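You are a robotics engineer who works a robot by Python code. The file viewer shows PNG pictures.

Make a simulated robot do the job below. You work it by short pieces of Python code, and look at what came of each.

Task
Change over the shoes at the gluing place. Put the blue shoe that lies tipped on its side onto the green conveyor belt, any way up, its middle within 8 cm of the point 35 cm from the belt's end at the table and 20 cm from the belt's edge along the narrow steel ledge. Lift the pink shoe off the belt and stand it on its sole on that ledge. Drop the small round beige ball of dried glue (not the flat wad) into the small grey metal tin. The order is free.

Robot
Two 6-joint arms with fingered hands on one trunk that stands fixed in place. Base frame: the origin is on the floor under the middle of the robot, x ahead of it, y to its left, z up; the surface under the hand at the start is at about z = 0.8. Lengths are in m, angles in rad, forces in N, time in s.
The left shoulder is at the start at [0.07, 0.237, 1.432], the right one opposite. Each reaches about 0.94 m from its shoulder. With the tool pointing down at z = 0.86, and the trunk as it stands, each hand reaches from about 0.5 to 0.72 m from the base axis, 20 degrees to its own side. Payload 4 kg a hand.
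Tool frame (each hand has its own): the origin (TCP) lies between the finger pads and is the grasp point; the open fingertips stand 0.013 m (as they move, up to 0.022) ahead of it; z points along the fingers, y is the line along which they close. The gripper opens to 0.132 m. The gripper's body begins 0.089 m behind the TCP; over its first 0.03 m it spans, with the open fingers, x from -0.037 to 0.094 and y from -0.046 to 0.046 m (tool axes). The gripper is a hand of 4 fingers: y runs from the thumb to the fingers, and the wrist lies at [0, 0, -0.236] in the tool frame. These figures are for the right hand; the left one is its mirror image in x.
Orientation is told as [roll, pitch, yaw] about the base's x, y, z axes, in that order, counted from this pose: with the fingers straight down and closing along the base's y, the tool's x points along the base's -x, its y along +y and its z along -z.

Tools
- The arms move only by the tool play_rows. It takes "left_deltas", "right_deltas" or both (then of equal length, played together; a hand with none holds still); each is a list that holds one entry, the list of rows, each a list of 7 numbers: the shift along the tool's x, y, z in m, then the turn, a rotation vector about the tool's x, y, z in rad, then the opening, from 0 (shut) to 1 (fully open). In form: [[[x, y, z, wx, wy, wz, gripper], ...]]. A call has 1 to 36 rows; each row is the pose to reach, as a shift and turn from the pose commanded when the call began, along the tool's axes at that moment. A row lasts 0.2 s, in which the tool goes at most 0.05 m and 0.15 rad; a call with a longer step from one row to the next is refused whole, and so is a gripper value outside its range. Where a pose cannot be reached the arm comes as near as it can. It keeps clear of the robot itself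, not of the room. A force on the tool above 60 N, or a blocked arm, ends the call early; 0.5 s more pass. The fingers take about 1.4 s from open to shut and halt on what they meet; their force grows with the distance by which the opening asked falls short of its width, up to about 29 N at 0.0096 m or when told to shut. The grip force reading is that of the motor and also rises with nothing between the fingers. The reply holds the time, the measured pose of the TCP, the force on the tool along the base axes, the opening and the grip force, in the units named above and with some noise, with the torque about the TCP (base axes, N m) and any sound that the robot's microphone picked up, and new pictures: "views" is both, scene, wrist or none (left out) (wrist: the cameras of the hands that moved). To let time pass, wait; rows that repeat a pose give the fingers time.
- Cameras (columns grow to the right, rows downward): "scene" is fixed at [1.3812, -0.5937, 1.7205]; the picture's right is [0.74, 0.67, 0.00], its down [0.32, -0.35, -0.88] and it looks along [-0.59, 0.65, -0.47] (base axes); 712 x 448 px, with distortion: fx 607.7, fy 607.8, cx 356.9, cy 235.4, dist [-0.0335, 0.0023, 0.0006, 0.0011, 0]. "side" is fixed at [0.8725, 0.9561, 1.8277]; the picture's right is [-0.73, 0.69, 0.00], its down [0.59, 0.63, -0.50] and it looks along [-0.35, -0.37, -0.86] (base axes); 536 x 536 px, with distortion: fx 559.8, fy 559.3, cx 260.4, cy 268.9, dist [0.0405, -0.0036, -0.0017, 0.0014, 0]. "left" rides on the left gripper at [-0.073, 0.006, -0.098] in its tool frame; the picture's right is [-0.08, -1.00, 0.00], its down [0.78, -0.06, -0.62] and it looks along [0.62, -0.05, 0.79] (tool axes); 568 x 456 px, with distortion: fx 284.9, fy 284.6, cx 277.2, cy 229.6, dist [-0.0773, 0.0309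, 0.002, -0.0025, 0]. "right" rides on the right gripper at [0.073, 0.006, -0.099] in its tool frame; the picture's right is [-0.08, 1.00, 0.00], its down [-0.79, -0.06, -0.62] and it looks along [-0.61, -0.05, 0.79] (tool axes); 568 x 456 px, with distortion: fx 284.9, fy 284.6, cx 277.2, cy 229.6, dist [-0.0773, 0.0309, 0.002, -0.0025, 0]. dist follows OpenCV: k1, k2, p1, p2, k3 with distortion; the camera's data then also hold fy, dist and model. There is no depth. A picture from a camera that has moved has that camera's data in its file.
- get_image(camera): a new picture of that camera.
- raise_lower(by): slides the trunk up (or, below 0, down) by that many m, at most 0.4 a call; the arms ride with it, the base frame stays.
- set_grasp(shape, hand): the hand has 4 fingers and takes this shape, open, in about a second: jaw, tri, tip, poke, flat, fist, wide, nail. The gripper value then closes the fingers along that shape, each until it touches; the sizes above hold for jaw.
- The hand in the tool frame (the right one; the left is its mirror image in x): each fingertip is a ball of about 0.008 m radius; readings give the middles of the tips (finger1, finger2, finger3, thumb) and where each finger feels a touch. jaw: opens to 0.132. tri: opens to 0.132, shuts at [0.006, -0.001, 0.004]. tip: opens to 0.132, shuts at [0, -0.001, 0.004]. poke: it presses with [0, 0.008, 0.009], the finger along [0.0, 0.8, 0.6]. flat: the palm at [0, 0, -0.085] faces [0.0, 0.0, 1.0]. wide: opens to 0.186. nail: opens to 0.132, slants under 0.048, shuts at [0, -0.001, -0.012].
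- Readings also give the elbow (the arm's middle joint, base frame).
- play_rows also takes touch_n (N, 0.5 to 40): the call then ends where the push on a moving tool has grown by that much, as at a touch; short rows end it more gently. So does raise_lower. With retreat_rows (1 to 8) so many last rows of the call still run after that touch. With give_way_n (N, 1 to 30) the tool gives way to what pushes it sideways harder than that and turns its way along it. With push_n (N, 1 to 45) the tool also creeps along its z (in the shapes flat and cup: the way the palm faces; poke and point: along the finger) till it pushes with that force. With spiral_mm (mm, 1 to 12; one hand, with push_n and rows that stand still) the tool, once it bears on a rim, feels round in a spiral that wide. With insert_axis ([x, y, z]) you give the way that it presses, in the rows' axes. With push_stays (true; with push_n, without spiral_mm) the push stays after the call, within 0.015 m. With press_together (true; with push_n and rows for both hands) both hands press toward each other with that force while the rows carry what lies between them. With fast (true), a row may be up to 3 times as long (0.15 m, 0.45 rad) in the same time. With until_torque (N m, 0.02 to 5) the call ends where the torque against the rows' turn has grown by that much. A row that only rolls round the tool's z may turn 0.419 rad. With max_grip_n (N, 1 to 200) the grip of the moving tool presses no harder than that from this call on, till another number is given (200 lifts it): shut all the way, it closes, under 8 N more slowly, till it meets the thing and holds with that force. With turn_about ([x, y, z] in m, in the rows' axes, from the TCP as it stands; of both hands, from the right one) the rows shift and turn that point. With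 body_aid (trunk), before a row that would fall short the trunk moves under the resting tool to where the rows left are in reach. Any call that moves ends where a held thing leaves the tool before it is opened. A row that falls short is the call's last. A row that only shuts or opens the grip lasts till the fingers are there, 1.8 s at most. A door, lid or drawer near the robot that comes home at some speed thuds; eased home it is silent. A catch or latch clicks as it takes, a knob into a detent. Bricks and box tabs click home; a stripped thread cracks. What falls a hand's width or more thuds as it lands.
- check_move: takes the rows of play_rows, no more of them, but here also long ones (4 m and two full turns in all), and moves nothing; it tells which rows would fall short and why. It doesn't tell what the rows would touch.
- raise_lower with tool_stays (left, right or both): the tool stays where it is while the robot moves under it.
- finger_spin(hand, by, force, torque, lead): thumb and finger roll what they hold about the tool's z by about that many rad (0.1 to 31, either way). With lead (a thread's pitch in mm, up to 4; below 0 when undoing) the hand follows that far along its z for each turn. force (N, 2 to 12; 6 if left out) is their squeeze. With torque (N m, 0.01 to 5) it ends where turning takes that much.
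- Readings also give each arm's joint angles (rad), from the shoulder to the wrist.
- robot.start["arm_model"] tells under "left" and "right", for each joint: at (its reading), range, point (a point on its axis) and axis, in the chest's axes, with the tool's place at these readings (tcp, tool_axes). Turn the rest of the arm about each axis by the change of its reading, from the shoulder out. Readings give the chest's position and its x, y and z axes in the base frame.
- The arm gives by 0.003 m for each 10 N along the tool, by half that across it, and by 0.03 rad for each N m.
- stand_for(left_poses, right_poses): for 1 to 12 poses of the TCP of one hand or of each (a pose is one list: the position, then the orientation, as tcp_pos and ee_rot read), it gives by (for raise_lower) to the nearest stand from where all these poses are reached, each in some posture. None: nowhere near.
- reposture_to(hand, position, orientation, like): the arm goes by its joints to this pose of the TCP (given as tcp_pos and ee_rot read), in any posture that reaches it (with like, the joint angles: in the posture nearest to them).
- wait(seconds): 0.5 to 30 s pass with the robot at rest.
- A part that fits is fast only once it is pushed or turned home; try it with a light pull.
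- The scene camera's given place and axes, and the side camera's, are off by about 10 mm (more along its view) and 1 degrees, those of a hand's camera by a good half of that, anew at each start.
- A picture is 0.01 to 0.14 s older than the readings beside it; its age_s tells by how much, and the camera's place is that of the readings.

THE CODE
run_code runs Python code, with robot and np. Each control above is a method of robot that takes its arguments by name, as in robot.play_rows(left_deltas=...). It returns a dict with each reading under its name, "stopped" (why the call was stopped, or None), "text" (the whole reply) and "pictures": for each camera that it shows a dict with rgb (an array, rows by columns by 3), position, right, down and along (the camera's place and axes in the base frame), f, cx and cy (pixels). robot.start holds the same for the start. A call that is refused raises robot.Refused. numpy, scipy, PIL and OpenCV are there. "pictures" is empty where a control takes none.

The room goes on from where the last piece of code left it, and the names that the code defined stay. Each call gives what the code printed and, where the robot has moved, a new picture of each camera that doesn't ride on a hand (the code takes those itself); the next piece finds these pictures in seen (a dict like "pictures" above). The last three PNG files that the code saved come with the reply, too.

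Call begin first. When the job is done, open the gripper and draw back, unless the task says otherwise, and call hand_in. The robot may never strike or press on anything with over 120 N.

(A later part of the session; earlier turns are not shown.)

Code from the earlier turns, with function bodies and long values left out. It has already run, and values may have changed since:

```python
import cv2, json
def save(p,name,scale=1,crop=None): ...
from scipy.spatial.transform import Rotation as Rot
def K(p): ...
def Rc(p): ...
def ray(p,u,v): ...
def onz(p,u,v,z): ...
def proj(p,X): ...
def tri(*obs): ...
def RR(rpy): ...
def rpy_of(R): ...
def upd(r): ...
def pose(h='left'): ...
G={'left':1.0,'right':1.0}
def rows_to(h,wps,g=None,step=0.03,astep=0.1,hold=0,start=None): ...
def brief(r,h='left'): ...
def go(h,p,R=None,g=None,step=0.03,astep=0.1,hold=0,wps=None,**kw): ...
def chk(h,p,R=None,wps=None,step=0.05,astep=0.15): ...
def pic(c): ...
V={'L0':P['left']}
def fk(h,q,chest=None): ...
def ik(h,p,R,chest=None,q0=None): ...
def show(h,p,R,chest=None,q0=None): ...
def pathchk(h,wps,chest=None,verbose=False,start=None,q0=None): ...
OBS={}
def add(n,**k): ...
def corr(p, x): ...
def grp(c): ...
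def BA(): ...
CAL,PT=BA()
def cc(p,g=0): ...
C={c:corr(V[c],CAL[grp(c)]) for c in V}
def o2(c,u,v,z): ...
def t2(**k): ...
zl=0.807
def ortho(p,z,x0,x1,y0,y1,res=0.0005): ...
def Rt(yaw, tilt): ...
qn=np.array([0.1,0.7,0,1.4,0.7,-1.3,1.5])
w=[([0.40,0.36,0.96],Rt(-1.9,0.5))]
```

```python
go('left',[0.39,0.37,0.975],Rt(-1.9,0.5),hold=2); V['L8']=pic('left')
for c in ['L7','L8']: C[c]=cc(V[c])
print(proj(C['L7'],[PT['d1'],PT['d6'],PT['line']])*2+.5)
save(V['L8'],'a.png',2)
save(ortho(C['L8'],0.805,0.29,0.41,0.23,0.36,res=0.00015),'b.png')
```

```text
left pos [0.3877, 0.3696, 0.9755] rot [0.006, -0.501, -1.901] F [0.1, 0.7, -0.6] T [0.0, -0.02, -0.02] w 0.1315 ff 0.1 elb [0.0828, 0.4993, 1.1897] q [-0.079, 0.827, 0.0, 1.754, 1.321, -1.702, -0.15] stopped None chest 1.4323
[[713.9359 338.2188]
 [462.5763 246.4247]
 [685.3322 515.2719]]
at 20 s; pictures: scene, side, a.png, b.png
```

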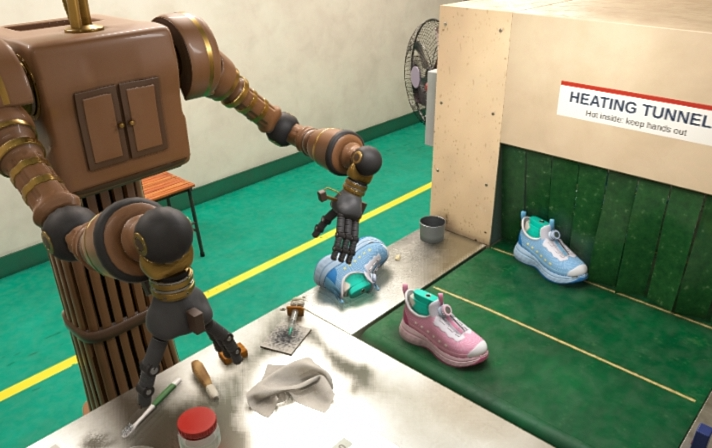

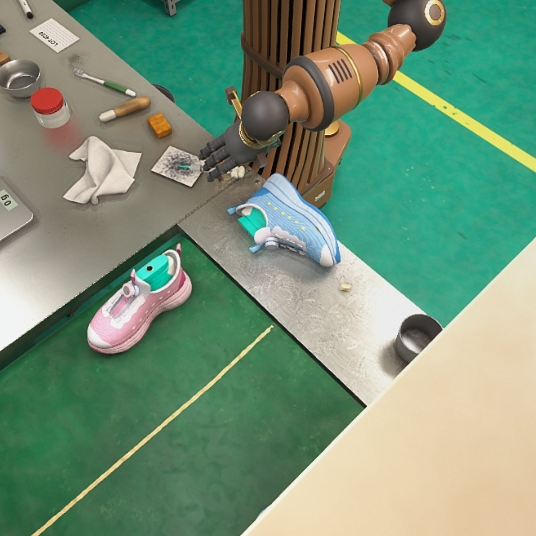

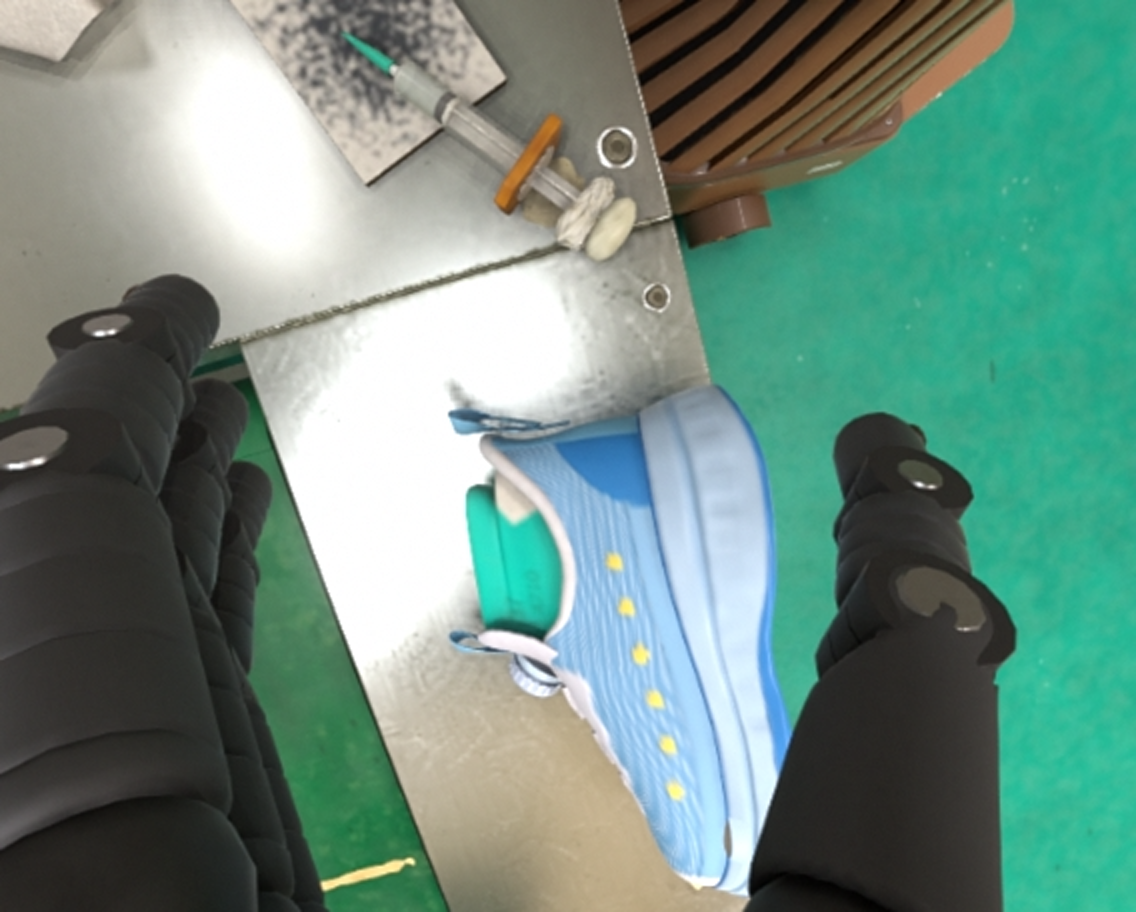

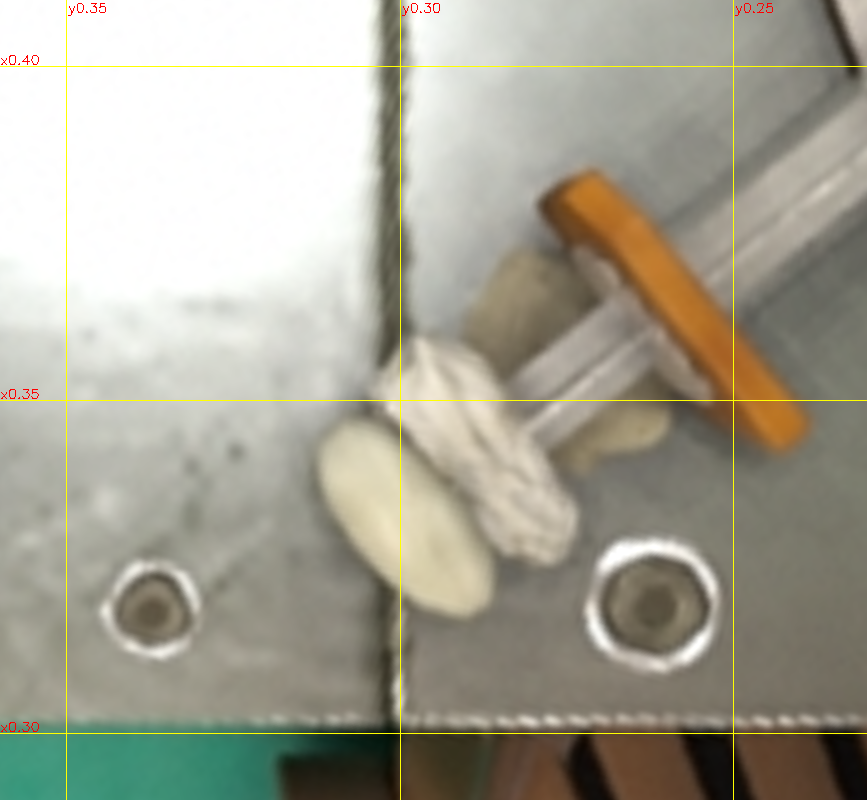

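```python
polys=dict(L0=[(349,290),(360,245),(385,229),(465,224),(560,207),(595,195),(584,170),(620,131),(642,140),(655,72),(677,72),(675,112),(695,130),(807,157),(800,185),(838,190),(848,166),(874,168),(868,195),(830,245),(815,290),(800,340),(797,400),(780,424),(740,427),(620,395),(520,402),(450,388),(390,350),(360,320)],
L2=[(408,765),(420,730),(445,710),(500,700),(570,680),(583,655),(610,642),(625,608),(643,610),(640,640),(735,655),(737,668),(760,672),(762,653),(782,655),(775,690),(757,730),(752,790),(750,850),(730,865),(680,862),(620,848),(550,861),(500,855),(450,825),(415,790)],
L6=[(526,30),(560,42),(610,80),(720,106),(790,103),(815,115),(824,160),(815,220),(775,310),(735,385),(715,470),(695,520),(660,542),(620,537),(585,505),(575,450),(550,360),(520,350),(503,310),(460,290),(457,270),(496,270),(510,150),(525,125),(550,130),(550,70),(525,57)],
L7=[(341,-150),(480,-150),(500,0),(600,70),(700,115),(780,150),(820,185),(870,265),(902,325),(880,350),(825,375),(720,370),(600,355),(580,375),(545,365),(510,397),(495,368),(380,322),(372,285),(300,283),(300,260),(340,190),(352,130)],
L4=[(647,530),(660,495),(700,455),(745,400),(747,350),(765,330),(745,285),(765,278),(778,305),(905,237),(945,228),(943,198),(970,189),(980,280),(1012,350),(1045,380),(1056,415),(1035,450),(970,482),(835,565),(780,590),(720,590),(670,572)],
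sc=[(628,548),(640,520),(680,503),(715,478),(745,473),(770,487),(777,515),(755,545),(762,575),(750,583),(715,595),(690,597),(686,608),(670,592),(640,572)],
sd=[(553,347),(575,355),(610,400),(655,437),(680,490),(682,520),(660,533),(600,512),(555,500),(525,497),(503,505),(500,493),(512,485),(475,442),(480,430),(460,430),(455,418),(490,403),(525,375),(540,352)])
def hull(polys,xs,ys,zs):
    X,Y,Z=np.meshgrid(xs,ys,zs,indexing='ij');Pt=np.c_[X.ravel(),Y.ravel(),Z.ravel()];ok=np.ones(len(Pt),bool)
    for c,pl in polys.items():
        m=np.zeros((1600,2000),np.uint8);cv2.fillPoly(m,[np.array(pl,np.int32)+200],1);m=cv2.dilate(m,np.ones((5,5),np.uint8))
        idx=np.where(ok)[0];uv=np.clip((proj(C[c],Pt[idx])*2+200.5).astype(int),0,[1999,1599]);ok[idx]=m[uv[:,1],uv[:,0]]>0
    return ok.reshape(X.shape),Pt[ok]
xs=np.arange(0.28,0.48,0.002);ys=np.arange(0.36,0.66,0.002);zs=np.arange(0.803,0.92,0.002)
H,HB=hull(polys,xs,ys,zs)
print(HB.min(0),HB.max(0),HB.mean(0))
for y in np.arange(0.40,0.63,0.015):
    j=int(round((y-0.36)/0.002));s=H[:,j,:]
    out='y %.3f top %.3f '%(y,zs[s.any(0)].max())
    for z in [0.815,0.83,0.845,0.86,0.875]:
        k=int(round((z-.803)/.002))
        out+=' | z%.3f: %.3f-%.3f'%(z,xs[s[:,k]].min(),xs[s[:,k]].max()) if s[:,k].any() else ' | -'
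    print(out)
print('knob',t2(L0=(608,158),L2=(597,665),L4=(760,360),L8=(535,680),sd=(543,487)))
r=upd(robot.set_grasp(shape='wide',hand='left'));print(r['left_fingertips'],r['left_grip_width'])
```

```text
[0.28  0.366 0.803] [0.466 0.632 0.919] [0.3648 0.4867 0.8515]
y 0.400 top 0.897  | z0.815: 0.308-0.422 | z0.830: 0.296-0.422 | z0.845: 0.298-0.418 | z0.860: 0.304-0.412 | z0.875: 0.310-0.404
y 0.415 top 0.919  | z0.815: 0.282-0.430 | z0.830: 0.288-0.438 | z0.845: 0.294-0.434 | z0.860: 0.300-0.426 | z0.875: 0.308-0.418
y 0.430 top 0.919  | z0.815: 0.296-0.432 | z0.830: 0.294-0.440 | z0.845: 0.292-0.436 | z0.860: 0.300-0.428 | z0.875: 0.308-0.420
y 0.445 top 0.919  | z0.815: 0.302-0.436 | z0.830: 0.302-0.442 | z0.845: 0.302-0.440 | z0.860: 0.302-0.430 | z0.875: 0.310-0.422
y 0.460 top 0.919  | z0.815: 0.306-0.438 | z0.830: 0.306-0.444 | z0.845: 0.306-0.440 | z0.860: 0.306-0.432 | z0.875: 0.312-0.424
y 0.475 top 0.919  | z0.815: 0.310-0.462 | z0.830: 0.310-0.464 | z0.845: 0.310-0.456 | z0.860: 0.308-0.446 | z0.875: 0.314-0.436
y 0.490 top 0.919  | z0.815: 0.310-0.432 | z0.830: 0.310-0.438 | z0.845: 0.310-0.432 | z0.860: 0.310-0.426 | z0.875: 0.318-0.416
y 0.505 top 0.919  | z0.815: 0.312-0.424 | z0.830: 0.310-0.430 | z0.845: 0.310-0.434 | z0.860: 0.312-0.420 | z0.875: 0.320-0.406
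y 0.520 top 0.919  | z0.815: 0.312-0.400 | z0.830: 0.312-0.404 | z0.845: 0.312-0.408 | z0.860: 0.314-0.410 | z0.875: 0.320-0.402
y 0.535 top 0.919  | z0.815: 0.312-0.396 | z0.830: 0.312-0.400 | z0.845: 0.312-0.404 | z0.860: 0.314-0.408 | z0.875: 0.320-0.400
y 0.550 top 0.919  | z0.815: 0.312-0.392 | z0.830: 0.312-0.396 | z0.845: 0.312-0.400 | z0.860: 0.314-0.402 | z0.875: 0.318-0.398
y 0.565 top 0.919  | z0.815: 0.314-0.386 | z0.830: 0.316-0.392 | z0.845: 0.316-0.396 | z0.860: 0.318-0.398 | z0.875: 0.322-0.394
y 0.580 top 0.913  | z0.815: 0.318-0.384 | z0.830: 0.318-0.390 | z0.845: 0.322-0.394 | z0.860: 0.326-0.394 | z0.875: 0.328-0.390
y 0.595 top 0.899  | z0.815: 0.324-0.380 | z0.830: 0.328-0.388 | z0.845: 0.330-0.392 | z0.860: 0.334-0.392 | z0.875: 0.338-0.386
y 0.610 top 0.885  | z0.815: 0.332-0.374 | z0.830: 0.336-0.382 | z0.845: 0.338-0.388 | z0.860: 0.342-0.386 | z0.875: 0.346-0.374
y 0.625 top 0.867  | - | z0.830: 0.344-0.364 | z0.845: 0.348-0.374 | z0.860: 0.352-0.366 | -
knob (array([0.4293, 0.5016, 0.8391]), [0.0009, 0.0009, 0.0017, 0.0008, 0.0018])
[[-0.0234, 0.1012, -0.0114], [0.0005, 0.101, -0.0114], [0.0223, 0.1004, -0.0122], [-0.0003, -0.1009, -0.015]] 0.1845
at 21 s; pictures: scene, side
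```

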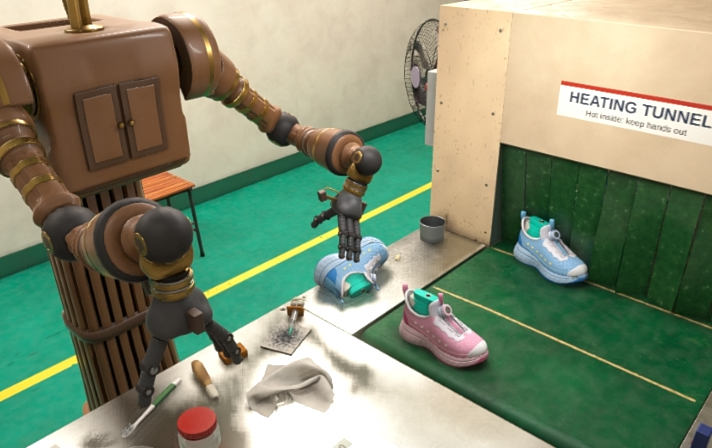

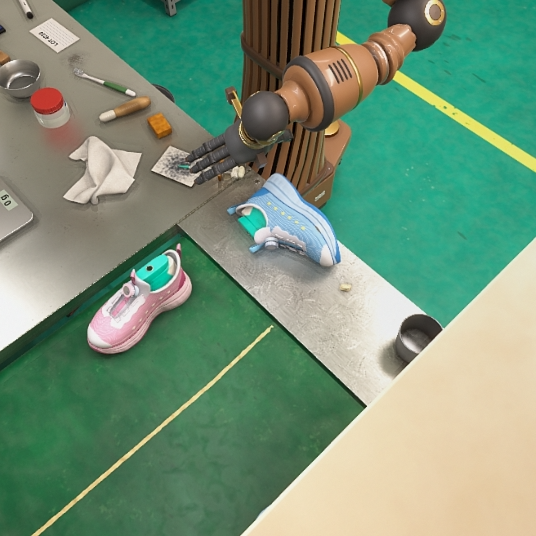

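```python
go('left',[0.47,0.48,1.03],Rt(-0.87,0.35),hold=1)
ims=[]
for g in [0.8,0.5,0.38]:
    p,R=pose()
    r=upd(robot.play_rows(left_deltas=[[[0,0,0,0,0,0,g]]*2]));G['left']=g
    print(r['left_grip_width'],r['left_fingertips'])
    s=cc(pic('scene'),1); p,R=pose()
    # rectify on tool's y-z plane
    yy=np.arange(-0.12,0.12,0.0006);zz=np.arange(-0.16,0.04,0.0006)
    Y,Z=np.meshgrid(yy,zz);Pt=p+np.c_[0*Y.ravel(),Y.ravel(),Z.ravel()]@R.T
    uv=proj(s,Pt).reshape(*Y.shape,2).astype(np.float32);im=cv2.remap(s['rgb'],uv[...,0],uv[...,1],cv2.INTER_CUBIC)
    for y in np.arange(-0.1,0.11,0.02): cv2.line(im,(int((y+.12)/.0006),0),(int((y+.12)/.0006),400),(255,255,0) if abs(y)>1e-6 else (255,0,0),1)
    for z in np.arange(-0.14,0.03,0.02): cv2.line(im,(0,int((z+.16)/.0006)),(400,int((z+.16)/.0006)),(255,255,0) if abs(z)>1e-6 else (255,0,0),1)
    ims.append(im)
save(np.hstack(ims),'a.png',1.2)
```

```text
left pos [0.4734, 0.4801, 1.031] rot [-0.005, -0.345, -0.871] F [0.5, -0.4, 0.7] T [0.02, 0.0, -0.03] w 0.1857 ff 0.1 elb [0.085, 0.564, 1.2895] q [-0.134, 1.168, 0.0, 1.738, 1.391, -1.251, 0.808] stopped None chest 1.4323
0.1464 [[-0.0228, 0.0819, 0.0001], [-0.0008, 0.0822, 0.0], [0.0229, 0.0818, -0.0002], [-0.0002, -0.0828, -0.0009]]
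0.0921 [[-0.0223, 0.0534, 0.0046], [0.0006, 0.0532, 0.0049], [0.0227, 0.0544, 0.0053], [0.0005, -0.0553, 0.004]]
0.0691 [[-0.0228, 0.0432, 0.0055], [-0.0006, 0.043, 0.0047], [0.0237, 0.0428, 0.0044], [0.0001, -0.0442, 0.0042]]
at 29 s; pictures: scene, side, a.png
```

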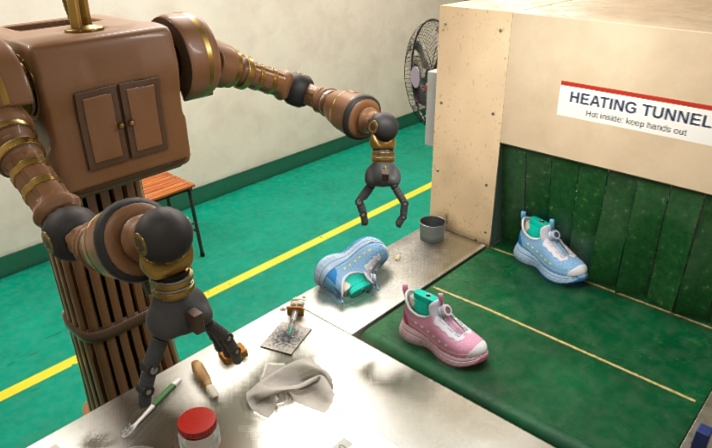

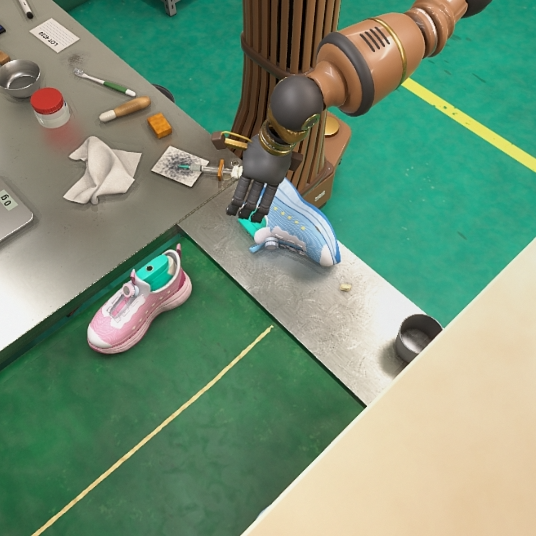

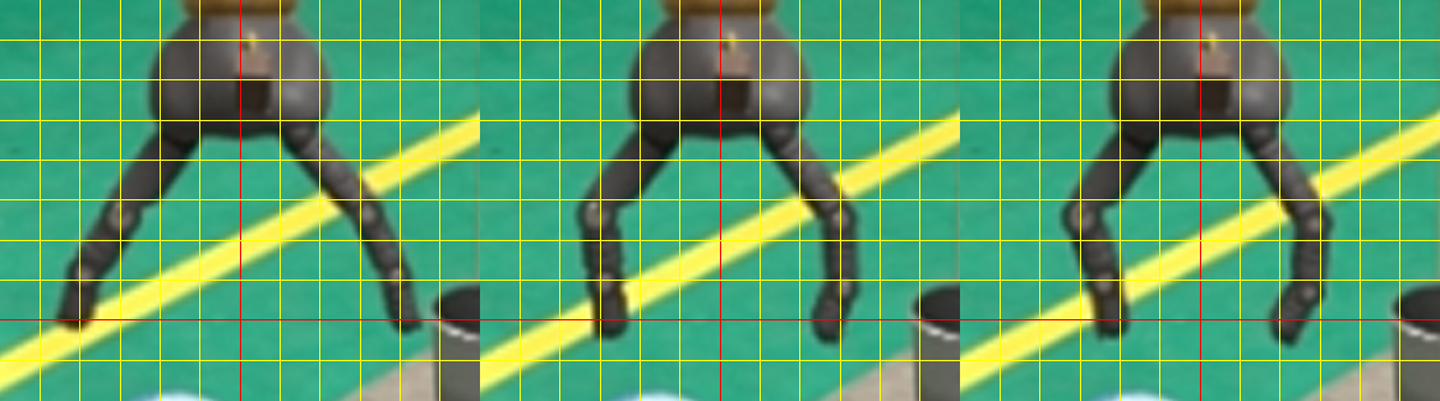

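```python
Rg=Rt(-1.52,0.4); pg=np.array([0.362,0.526,0.843])
pre=pg-0.11*Rg[:,2]
pathchk('left',[(pre,Rg),(pg,Rg),(pg+[0,0,0.1],Rg)])
go('left',pre,Rg,g=0.95,hold=2)
V['L9']=pic('left');C['L9']=cc(V['L9'])
im=cv2.resize(V['L9']['rgb'],None,fx=2,fy=2,interpolation=cv2.INTER_CUBIC)
for t in [[-0.023,0.096,-0.008],[0,0.096,-0.008],[0.023,0.096,-0.008],[0,-0.096,-0.01],[0,0,0],[-0.023,0.054,0.005],[0,0.054,0.005],[0.023,0.054,0.005],[0,-0.055,0.004]]:
    u=proj(C['L9'],pg+Rg@t)[0]*2+.5;cv2.circle(im,tuple(int(x) for x in u),6,(255,0,0),2)
save(im,'a.png')
```

```text
[0.3598 0.5688 0.9443] q [-0.35  1.22  0.    1.39  1.71 -1.25 -0.29] worst 0.0000 minmargin 0.76 elbow [0.056 0.573 1.306] wrist [0.355 0.661 1.162]
  [0.362 0.526 0.843] q [-0.16  0.87  0.    1.24  1.35 -1.32 -0.34] worst 0.0000 minmargin 0.69 elbow [0.063 0.511 1.2  ] wrist [0.357 0.618 1.061]
  [0.362 0.526 0.943] q [-0.4   1.22  0.    1.52  1.68 -1.19 -0.17] worst 0.0000 minmargin 0.69 elbow [0.051 0.574 1.308] wrist [0.357 0.618 1.161]
left pos [0.3622, 0.5686, 0.9412] rot [0.005, -0.396, -1.52] F [0.0, 0.5, -0.2] T [0.01, 0.02, 0.04] w 0.1766 ff 0.0 elb [0.0558, 0.5709, 1.3015] q [-0.349, 1.211, 0.0, 1.384, 1.698, -1.244, -0.291] stopped None chest 1.4323
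at 31 s; pictures: scene, side, a.png
```

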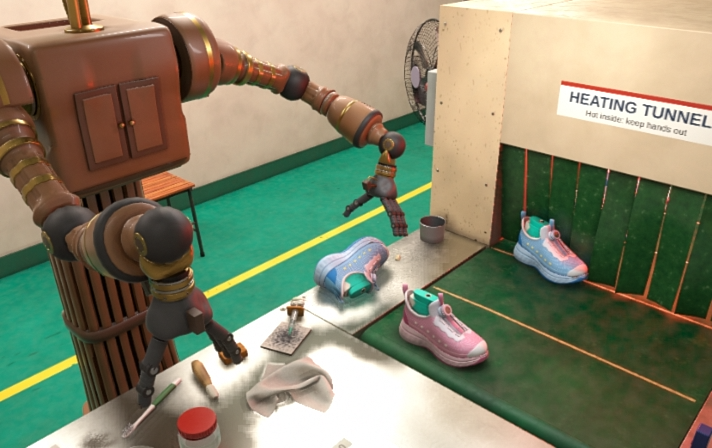

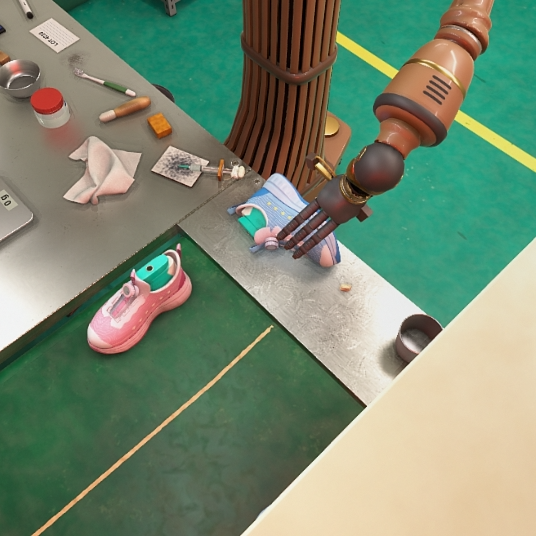

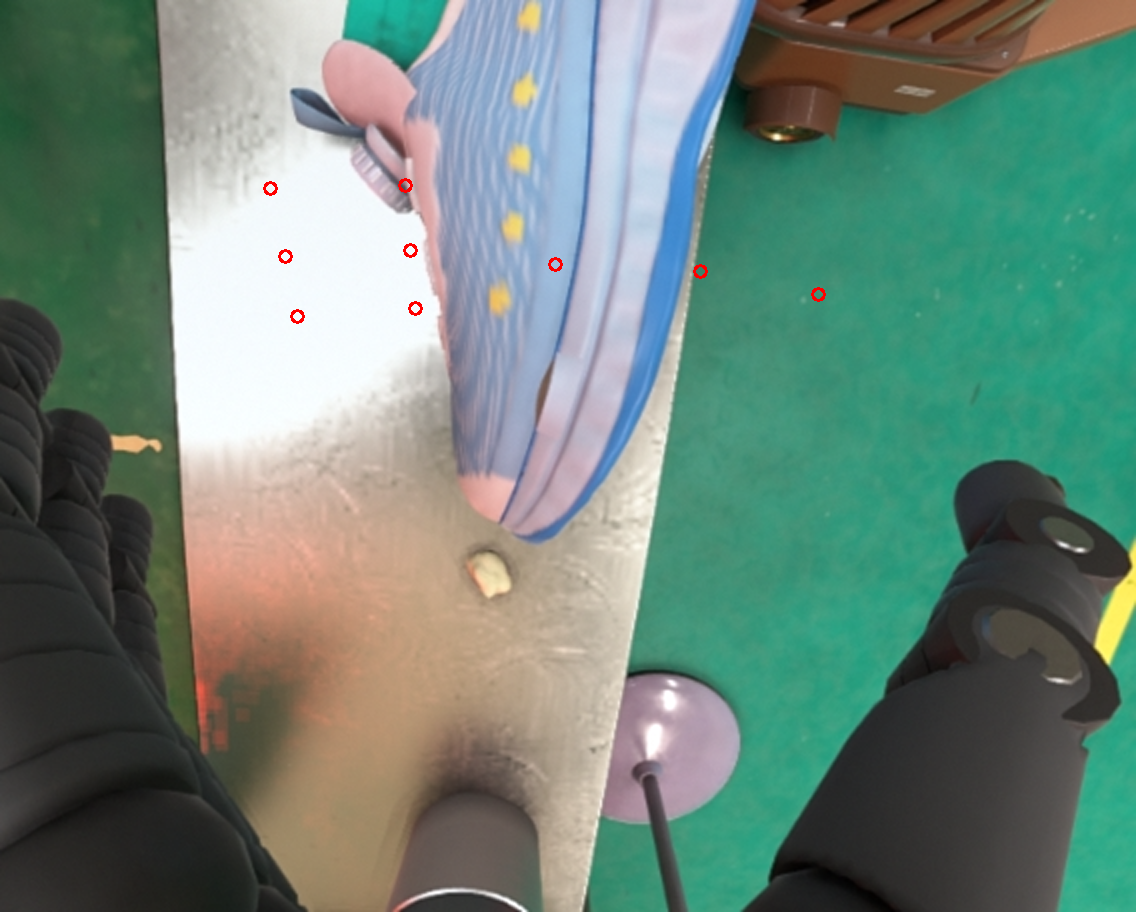

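```python
r=go('left',pg+[0.002,0,0],Rg,step=0.01,hold=1,touch_n=4)
save(pic('left'),'a.png',1.5); save(pic('scene'),'b.png',4,(280,180,460,320))
```

```text
left pos [0.3622, 0.526, 0.8424] rot [-0.004, -0.404, -1.516] F [-1.0, -0.4, 0.0] T [-0.02, 0.04, -0.02] w 0.1766 ff 0.0 elb [0.0637, 0.5091, 1.1992] q [-0.164, 0.873, 0.0, 1.244, 1.349, -1.319, -0.339] stopped None chest 1.4323
at 36 s; pictures: scene, side, a.png, b.png
```

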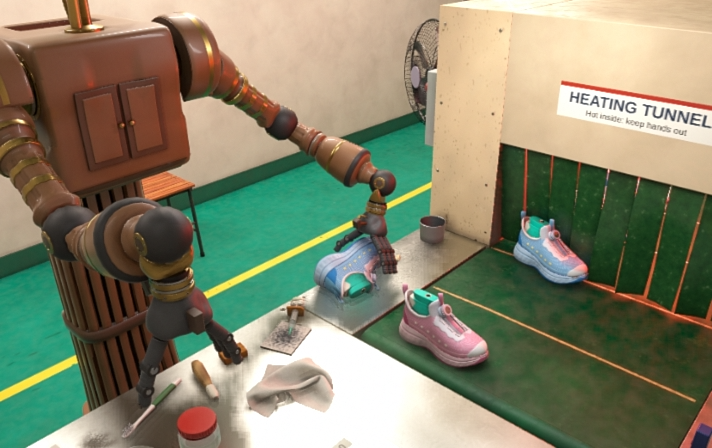

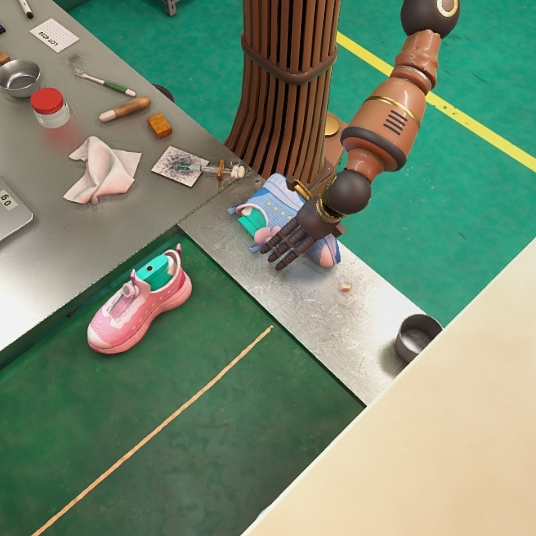

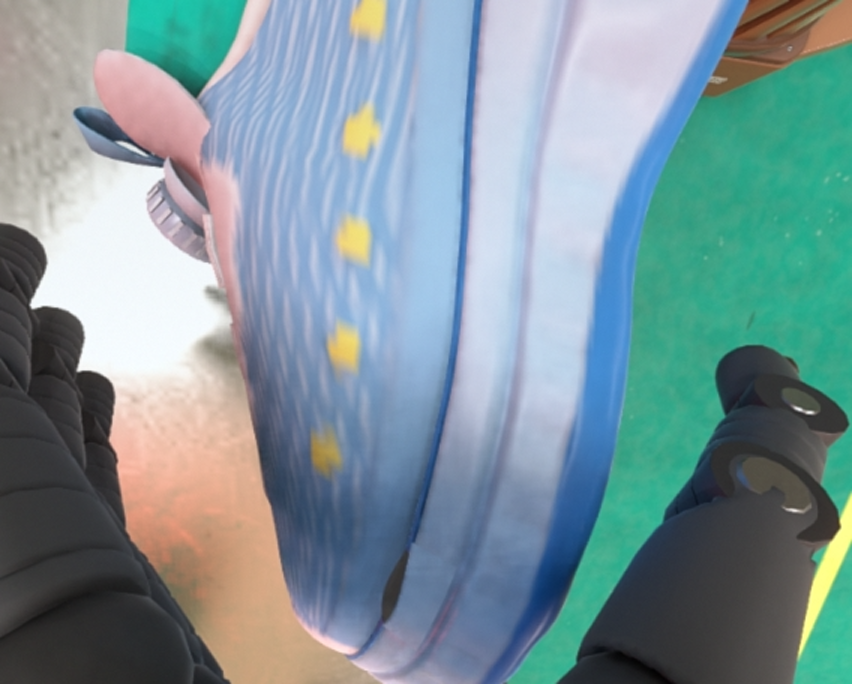

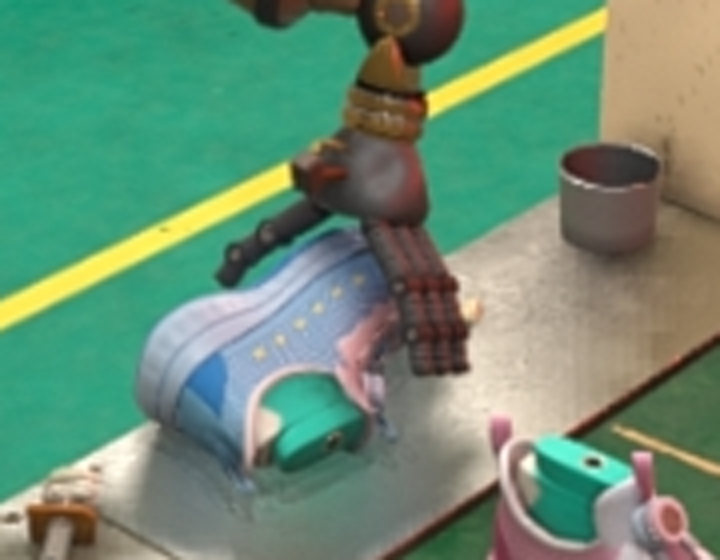

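```python
def grip(h,gs,**kw):
    r=upd(robot.play_rows(**{h+'_deltas':[[[0,0,0,0,0,0,float(g)] for g in gs]]},**kw));G[h]=float(gs[-1]);brief(r,h);print(r[h+'_fingertips']);return r
r=grip('left',list(np.linspace(0.9,0.35,12))+[0.2,0,0])
print(r['text'][:900])
save(pic('left'),'a.png',1.5); save(pic('scene'),'b.png',4,(280,180,460,320));save(pic('side'),'c.png',4,(200,150,380,320))
```

```text
left pos [0.3617, 0.5271, 0.8418] rot [-0.001, -0.403, -1.515] F [0.2, 3.4, -0.1] T [-0.13, -0.04, 0.14] w 0.0821 ff 29.2 elb [0.0619, 0.5122, 1.202] q [-0.168, 0.876, 0.0, 1.243, 1.356, -1.314, -0.34] stopped None chest 1.4333
   left_touch [[-0.0251, 0.0524, 0.0086], [-0.0008, 0.0449, 0.005], [0.0228, 0.0406, 0.0048], [-0.0002, -0.0422, 0.0039]]
[[-0.0228, 0.0562, 0.0055], [-0.0009, 0.0513, 0.006], [0.0226, 0.0478, 0.0059], [0.0, -0.0477, 0.0046]]
clock: 42.5
left_tcp_pos: [0.3617, 0.5271, 0.8418]
left_ee_rot: [-0.001, -0.403, -1.515]
left_ft_force: [0.2, 3.4, -0.1]
left_mean force: [-0.32, 1.42, 0.68]
left_ft_torque: [-0.13, -0.04, 0.14]
left_grip_width: 0.0821
left_finger_force: 29.2
left_shape: wide
left_fingertips: [[-0.0228, 0.0562, 0.0055], [-0.0009, 0.0513, 0.006], [0.0226, 0.0478, 0.0059], [0.0, -0.0477, 0.0046]]
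left_touch: [[-0.0251, 0.0524, 0.0086], [-0.0008, 0.0449, 0.005], [0.0228, 0.0406, 0.0048], [-0.0002, -0.0422, 0.0039]]
left_joint angles: [-0.168, 0.876, 0.0, 1.243, 1.356, -1.314, -0.34]
left_elbow: [0.0619, 0.5122, 1.202]
right_tcp_pos: [0.6991, -0.2365, 1.1109]
right_ee_rot: [0.0, 0.001, -0.003]
right_ft_force: [0.8, 0.8, -0.1]
right_mean force: [0.09, -0.05, -0.06]
right_ft_torque: [0.0, -0.01, 0.02]
right_grip_width: 0.1316
right_finger_force: 0.1
right_shape: jaw
right_fingertips: [[0.0233, 0.0737, 0.0051],
at 43 s; pictures: scene, side, a.png, b.png, c.png
```

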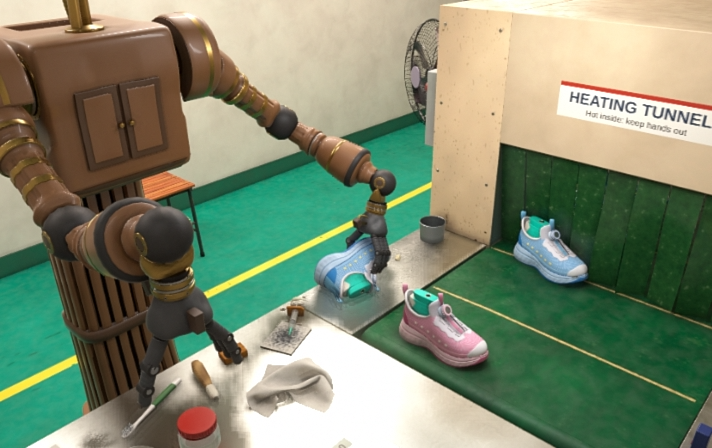

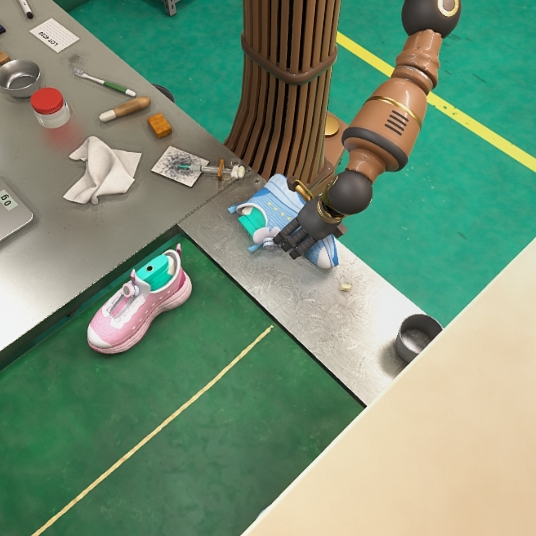

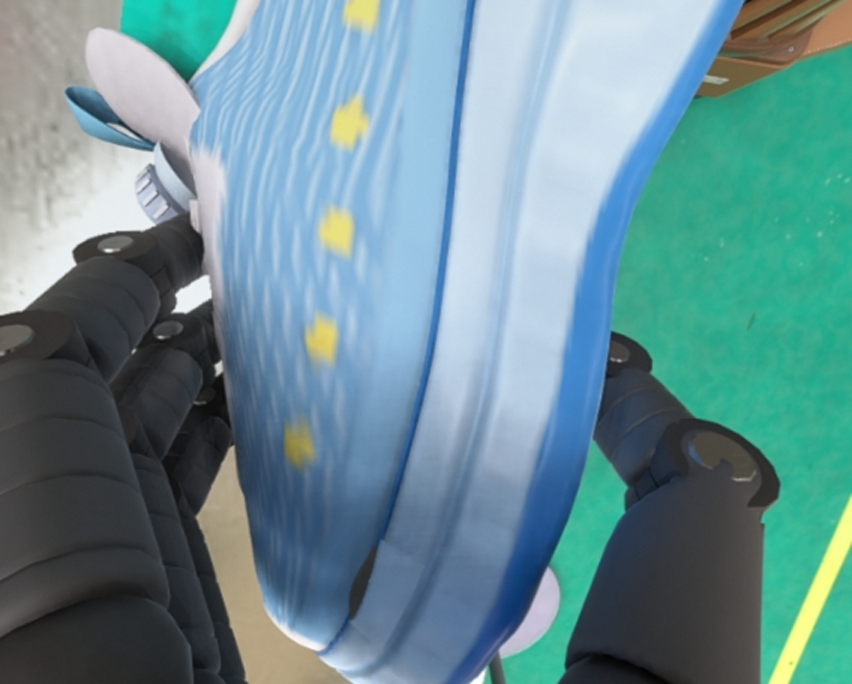

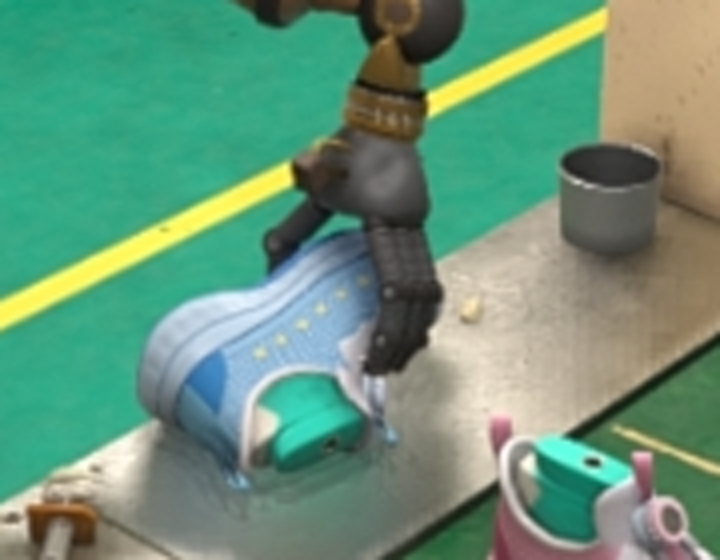

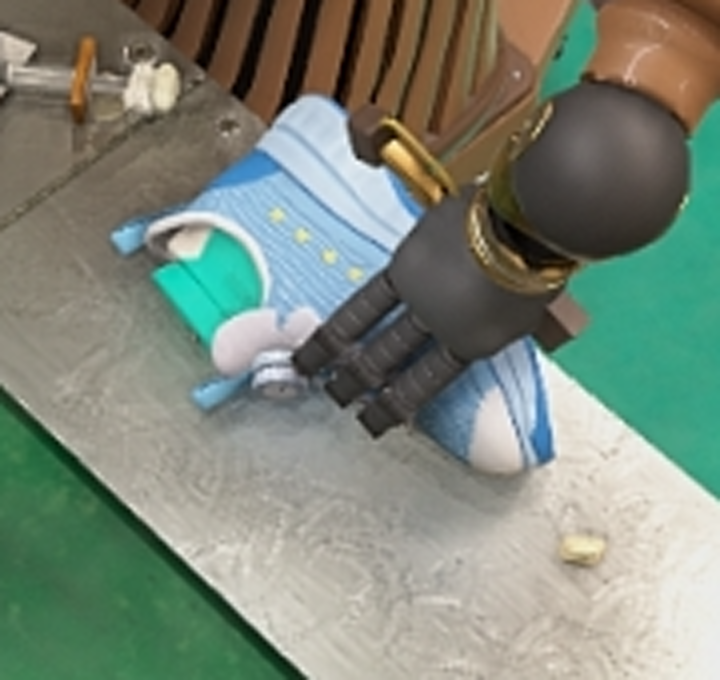

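```python
pB,RB=pose(); im0=pic('left')
r=go('left',pB+[0.008,0,0.03],RB,step=0.006,hold=3)
print(r.get('left_mean force'),r['left_fingertips'])
im1=pic('left')
save(np.hstack([im0['rgb'],im1['rgb']]),'a.png',1.2); save(pic('scene'),'b.png',4,(280,180,460,320))
```

```text
left pos [0.3695, 0.5251, 0.874] rot [-0.001, -0.403, -1.519] F [0.4, -0.1, -8.2] T [0.31, 0.01, -0.02] w 0.0813 ff 28.7 elb [0.0577, 0.5285, 1.2213] q [-0.204, 0.949, 0.0, 1.335, 1.415, -1.319, -0.272] stopped None chest 1.432
   left_touch [[-0.0244, 0.0501, 0.0052], [-0.0007, 0.0449, 0.0036], [0.0229, 0.041, 0.0046], [0.0003, -0.0423, 0.0048]]
[0.27, -0.03, -8.38] [[-0.0227, 0.0551, 0.005], [0.0003, 0.0505, 0.0059], [0.0228, 0.0461, 0.005], [0.0, -0.0477, 0.0046]]
at 45 s; pictures: scene, side, a.png, b.png
```

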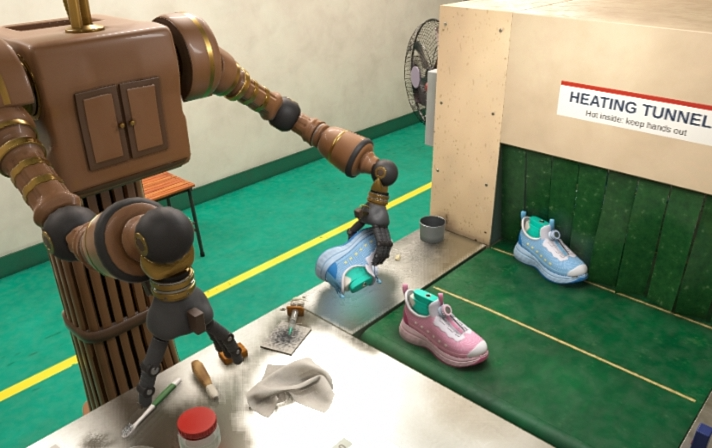

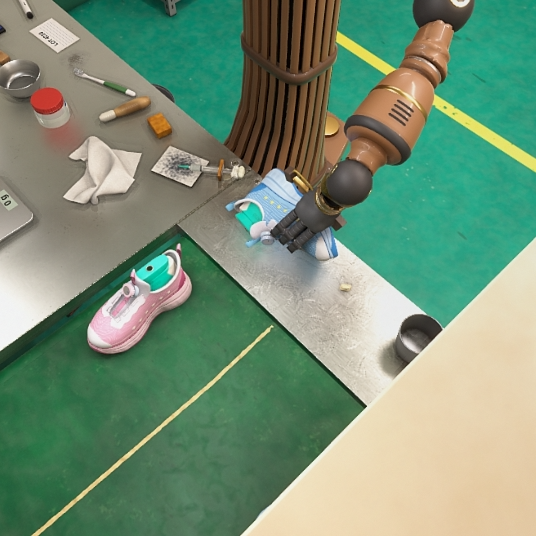

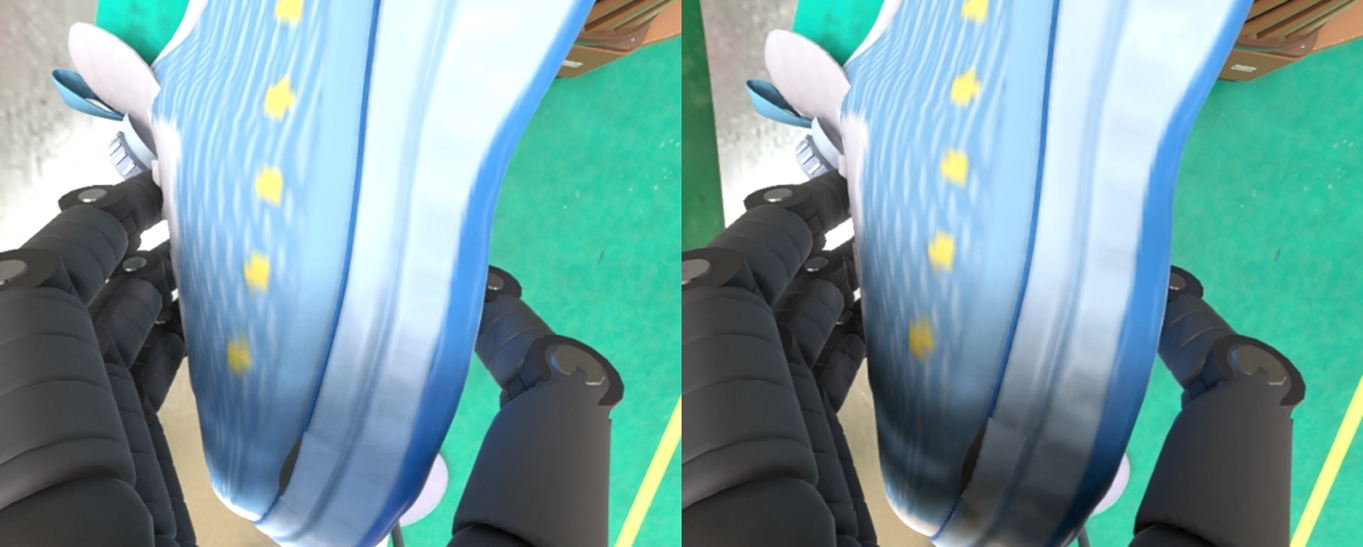

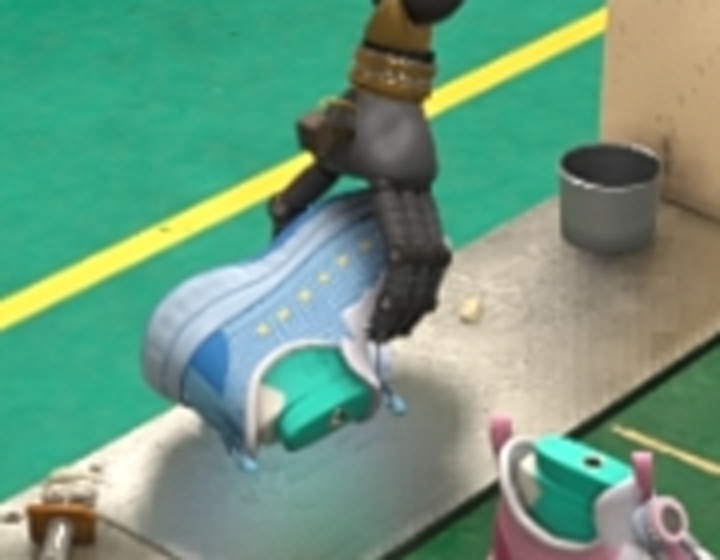

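```python
wr=[([0.70,-0.24,1.3],RR([0,-0.6,0])),([0.72,-0.24,1.50],RR([0,-1.1,0]))]
pathchk('right',wr); chk('right',None,wps=wr)
def yawed(R,a): return Rot.from_euler('z',a).as_matrix()@R
wl=[([0.42,0.56,0.92],RB),([0.46,0.60,0.925],yawed(RB,0.7)),([0.50,0.62,0.925],yawed(RB,1.5)),([0.58,0.63,0.925],yawed(RB,2.05))]
q=pathchk('left',wl)
for cz in [1.35,1.25,1.17]: q=show('left',wl[-1][0],wl[-1][1],cz,q)
q=pathchk('left',[([0.72,0.665,0.90],None),([0.72,0.665,0.828],None)],chest=1.17,start=(np.array(wl[-1][0]),wl[-1][1]),q0=q)
# shoe's middle relative to TCP
mid=np.array([0.372,0.505,0.85])-pB
print(Rot.from_euler('z',2.05).apply(mid))
```

```text
[ 0.7  -0.24  1.3 ] q [ 0.86  0.01  0.    1.73  0.01 -1.99 -1.57] worst 0.0055 minmargin 0.00 elbow [ 0.361 -0.24   1.221] wrist [ 0.567 -0.24   1.495]
  [ 0.72 -0.24  1.5 ] q [ 1.06  0.01  0.    1.84  0.01 -1.8  -1.57] worst 0.0055 minmargin 0.00 elbow [ 0.397 -0.241  1.283] wrist [ 0.509 -0.24   1.607]
right hand would fall short: row 1, 2, 3, 4 (row 1: joint 5 at its end (1 is at the shoulder); short by 0.009 m and 0.017 rad; another posture of the arm reaches the last pose; with body_aid the robot looks for a place from which the rows are in reach)
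right fingertips at the last pose, as now bent (base frame): [[0.712, -0.168, 1.478], [0.722, -0.168, 1.499], [0.733, -0.167, 1.519], [0.722, -0.317, 1.499]]
  [0.42 0.56 0.92] q [ 0.03  0.94  0.    1.18  1.35 -1.49 -0.31] worst 0.0000 minmargin 0.51 elbow [0.108 0.525 1.221] wrist [0.415 0.653 1.137]
  [0.46  0.6   0.925] q [-0.04  1.    0.    1.2   1.44 -1.19  0.31] worst 0.0000 minmargin 0.51 elbow [0.094 0.538 1.237] wrist [0.397 0.668 1.142]
  [0.5   0.62  0.925] q [-0.07  0.96  0.    1.33  1.09 -0.98  1.32] worst 0.0000 minmargin 0.51 elbow [0.087 0.531 1.226] wrist [0.407 0.622 1.142]
  [0.58  0.63  0.925] q [ 0.29  0.71  0.    1.13  0.57 -1.14  1.85] worst 0.0000 minmargin 0.51 elbow [0.178 0.47  1.181] wrist [0.5   0.583 1.142]
[0.58  0.63  0.925] [-0.   -0.4   0.54] q [ 0.28  0.82  0.    1.32  0.65 -1.31  1.94] err 0.0000 margin 0.70 elbow [0.168 0.5   1.126] wrist [0.5   0.583 1.142]
[0.58  0.63  0.925] [-0.   -0.4   0.54] q [ 0.35  0.95  0.    1.46  0.75 -1.49  2.  ] err 0.0000 margin 0.52 elbow [0.171 0.528 1.065] wrist [0.5   0.583 1.142]
[0.58  0.63  0.925] [-0.   -0.4   0.54] q [ 0.47  1.    0.    1.51  0.8  -1.65  2.  ] err 0.0000 margin 0.36 elbow [0.186 0.538 1.013] wrist [0.5   0.583 1.142]
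  [0.72  0.665 0.9  ] q [ 1.13  0.62  0.    0.58  0.25 -1.38  1.59] worst 0.0000 minmargin 0.35 elbow [0.348 0.444 1.075] wrist [0.64  0.618 1.117]
  [0.72  0.665 0.828] q [ 1.11  0.59  0.    0.42  0.25 -1.2   1.57] worst 0.0000 minmargin 0.35 elbow [0.35  0.437 1.066] wrist [0.64  0.618 1.045]
[0.0149 0.0193 0.0082]
at 45 s; pictures: scene, side
```

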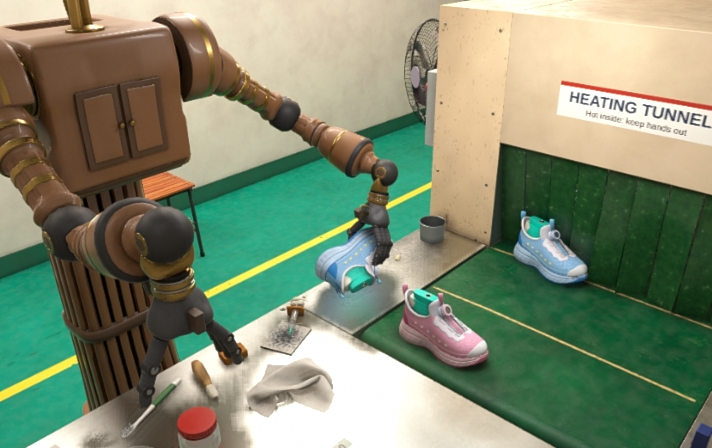

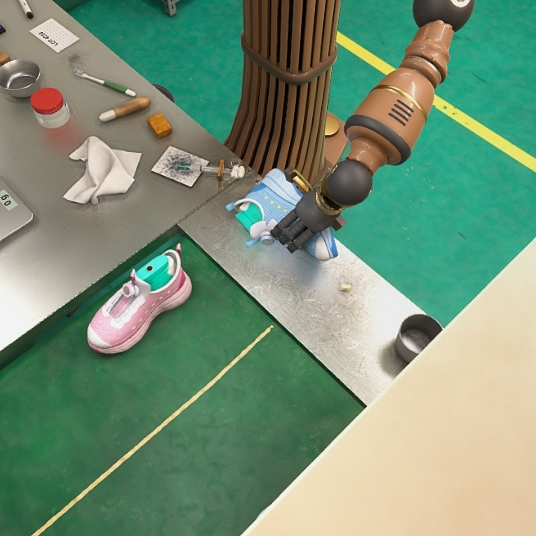

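```python
from scipy.spatial.transform import Slerp
def smooth(h,wps,n,g=None,hold=1,**kw):
    p0,Ra=pose(h); ps=[p0]+[np.array(w[0],float) for w in wps];Rs=[Ra]
    for w in wps: Rs.append(Rs[-1] if w[1] is None else w[1])
    L=[0]
    for i in range(1,len(ps)): L.append(L[-1]+max(1e-6,np.linalg.norm(ps[i]-ps[i-1]),0.25*Rot.from_matrix(Rs[i-1].T@Rs[i]).magnitude()))
    L=np.array(L)/L[-1]; sl=Slerp(L,Rot.from_matrix(np.array(Rs)))
    v=np.minimum(1,np.minimum(np.arange(1,n+1),np.arange(n,0,-1))/max(1,min(5,n/3)));s=np.clip(np.cumsum(v)/v.sum(),0,1)
    gg=G[h] if g is None else g;rows=[]
    for t in s:
        p=np.array([np.interp(t,L,[x[k] for x in ps]) for k in range(3)]);R=sl(t).as_matrix()
        rows.append([float(x) for x in [*(Ra.T@(p-p0)),*Rot.from_matrix(Ra.T@R).as_rotvec(),gg]])
    rows+=[rows[-1]]*hold
    r=upd(robot.play_rows(**{h+'_deltas':[rows]},**kw));G[h]=gg;brief(r,h)
    for l in r['text'].split('\n'):
        if 'short' in l: print('!!',l)
    return r
r=smooth('left',wl[:2],20)
assert r['stopped'] is None and r['left_grip_width']>0.07
r=smooth('left',wl[2:],30)
r=smooth('right',[([0.72,-0.24,1.22],RR([0,-0.6,0])),([0.74,-0.24,1.50],RR([0,-1.15,0]))],22)
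save(np.hstack([im1['rgb'],pic('left')['rgb']]),'a.png',1.2)
```

```text
left pos [0.4593, 0.6006, 0.9236] rot [-0.009, -0.403, -0.818] F [0.1, -0.1, -8.2] T [0.17, 0.21, 0.0] w 0.0805 ff 29.0 elb [0.094, 0.5406, 1.2416] q [-0.042, 1.002, 0.0, 1.196, 1.445, -1.192, 0.305] stopped None chest 1.432
   left_touch [[-0.0243, 0.0502, 0.0051], [-0.0014, 0.0449, 0.0048], [0.0215, 0.0409, 0.0057], [0.0, -0.0421, 0.0055]]
left pos [0.5801, 0.6302, 0.9268] rot [0.0, -0.406, 0.535] F [-0.8, 0.0, -8.3] T [-0.2, 0.26, 0.01] w 0.0795 ff 28.9 elb [0.176, 0.4725, 1.1834] q [0.283, 0.717, 0.0, 1.155, 0.567, -1.141, 1.866] stopped None chest 1.432
   left_touch [[-0.0231, 0.0479, 0.0053], [-0.0007, 0.0444, 0.0042], [0.0215, 0.0411, 0.0047], [-0.0005, -0.041, 0.0051]]
right pos [0.7379, -0.2427, 1.5018] rot [-0.003, -1.148, 0.002] F [0.3, 0.3, -0.7] T [0.01, -0.02, 0.03] w 0.1316 ff 0.1 elb [0.3943, -0.2444, 1.2784] q [1.045, 0.026, 0.0, 1.815, 0.026, -1.71, -1.566] stopped None chest 1.432
   left_touch [[-0.023, 0.0474, 0.0056], [-0.0009, 0.0447, 0.0057], [0.0225, 0.0409, 0.0069], [-0.0011, -0.0414, 0.0052]]
at 61 s; pictures: scene, side, a.png
```

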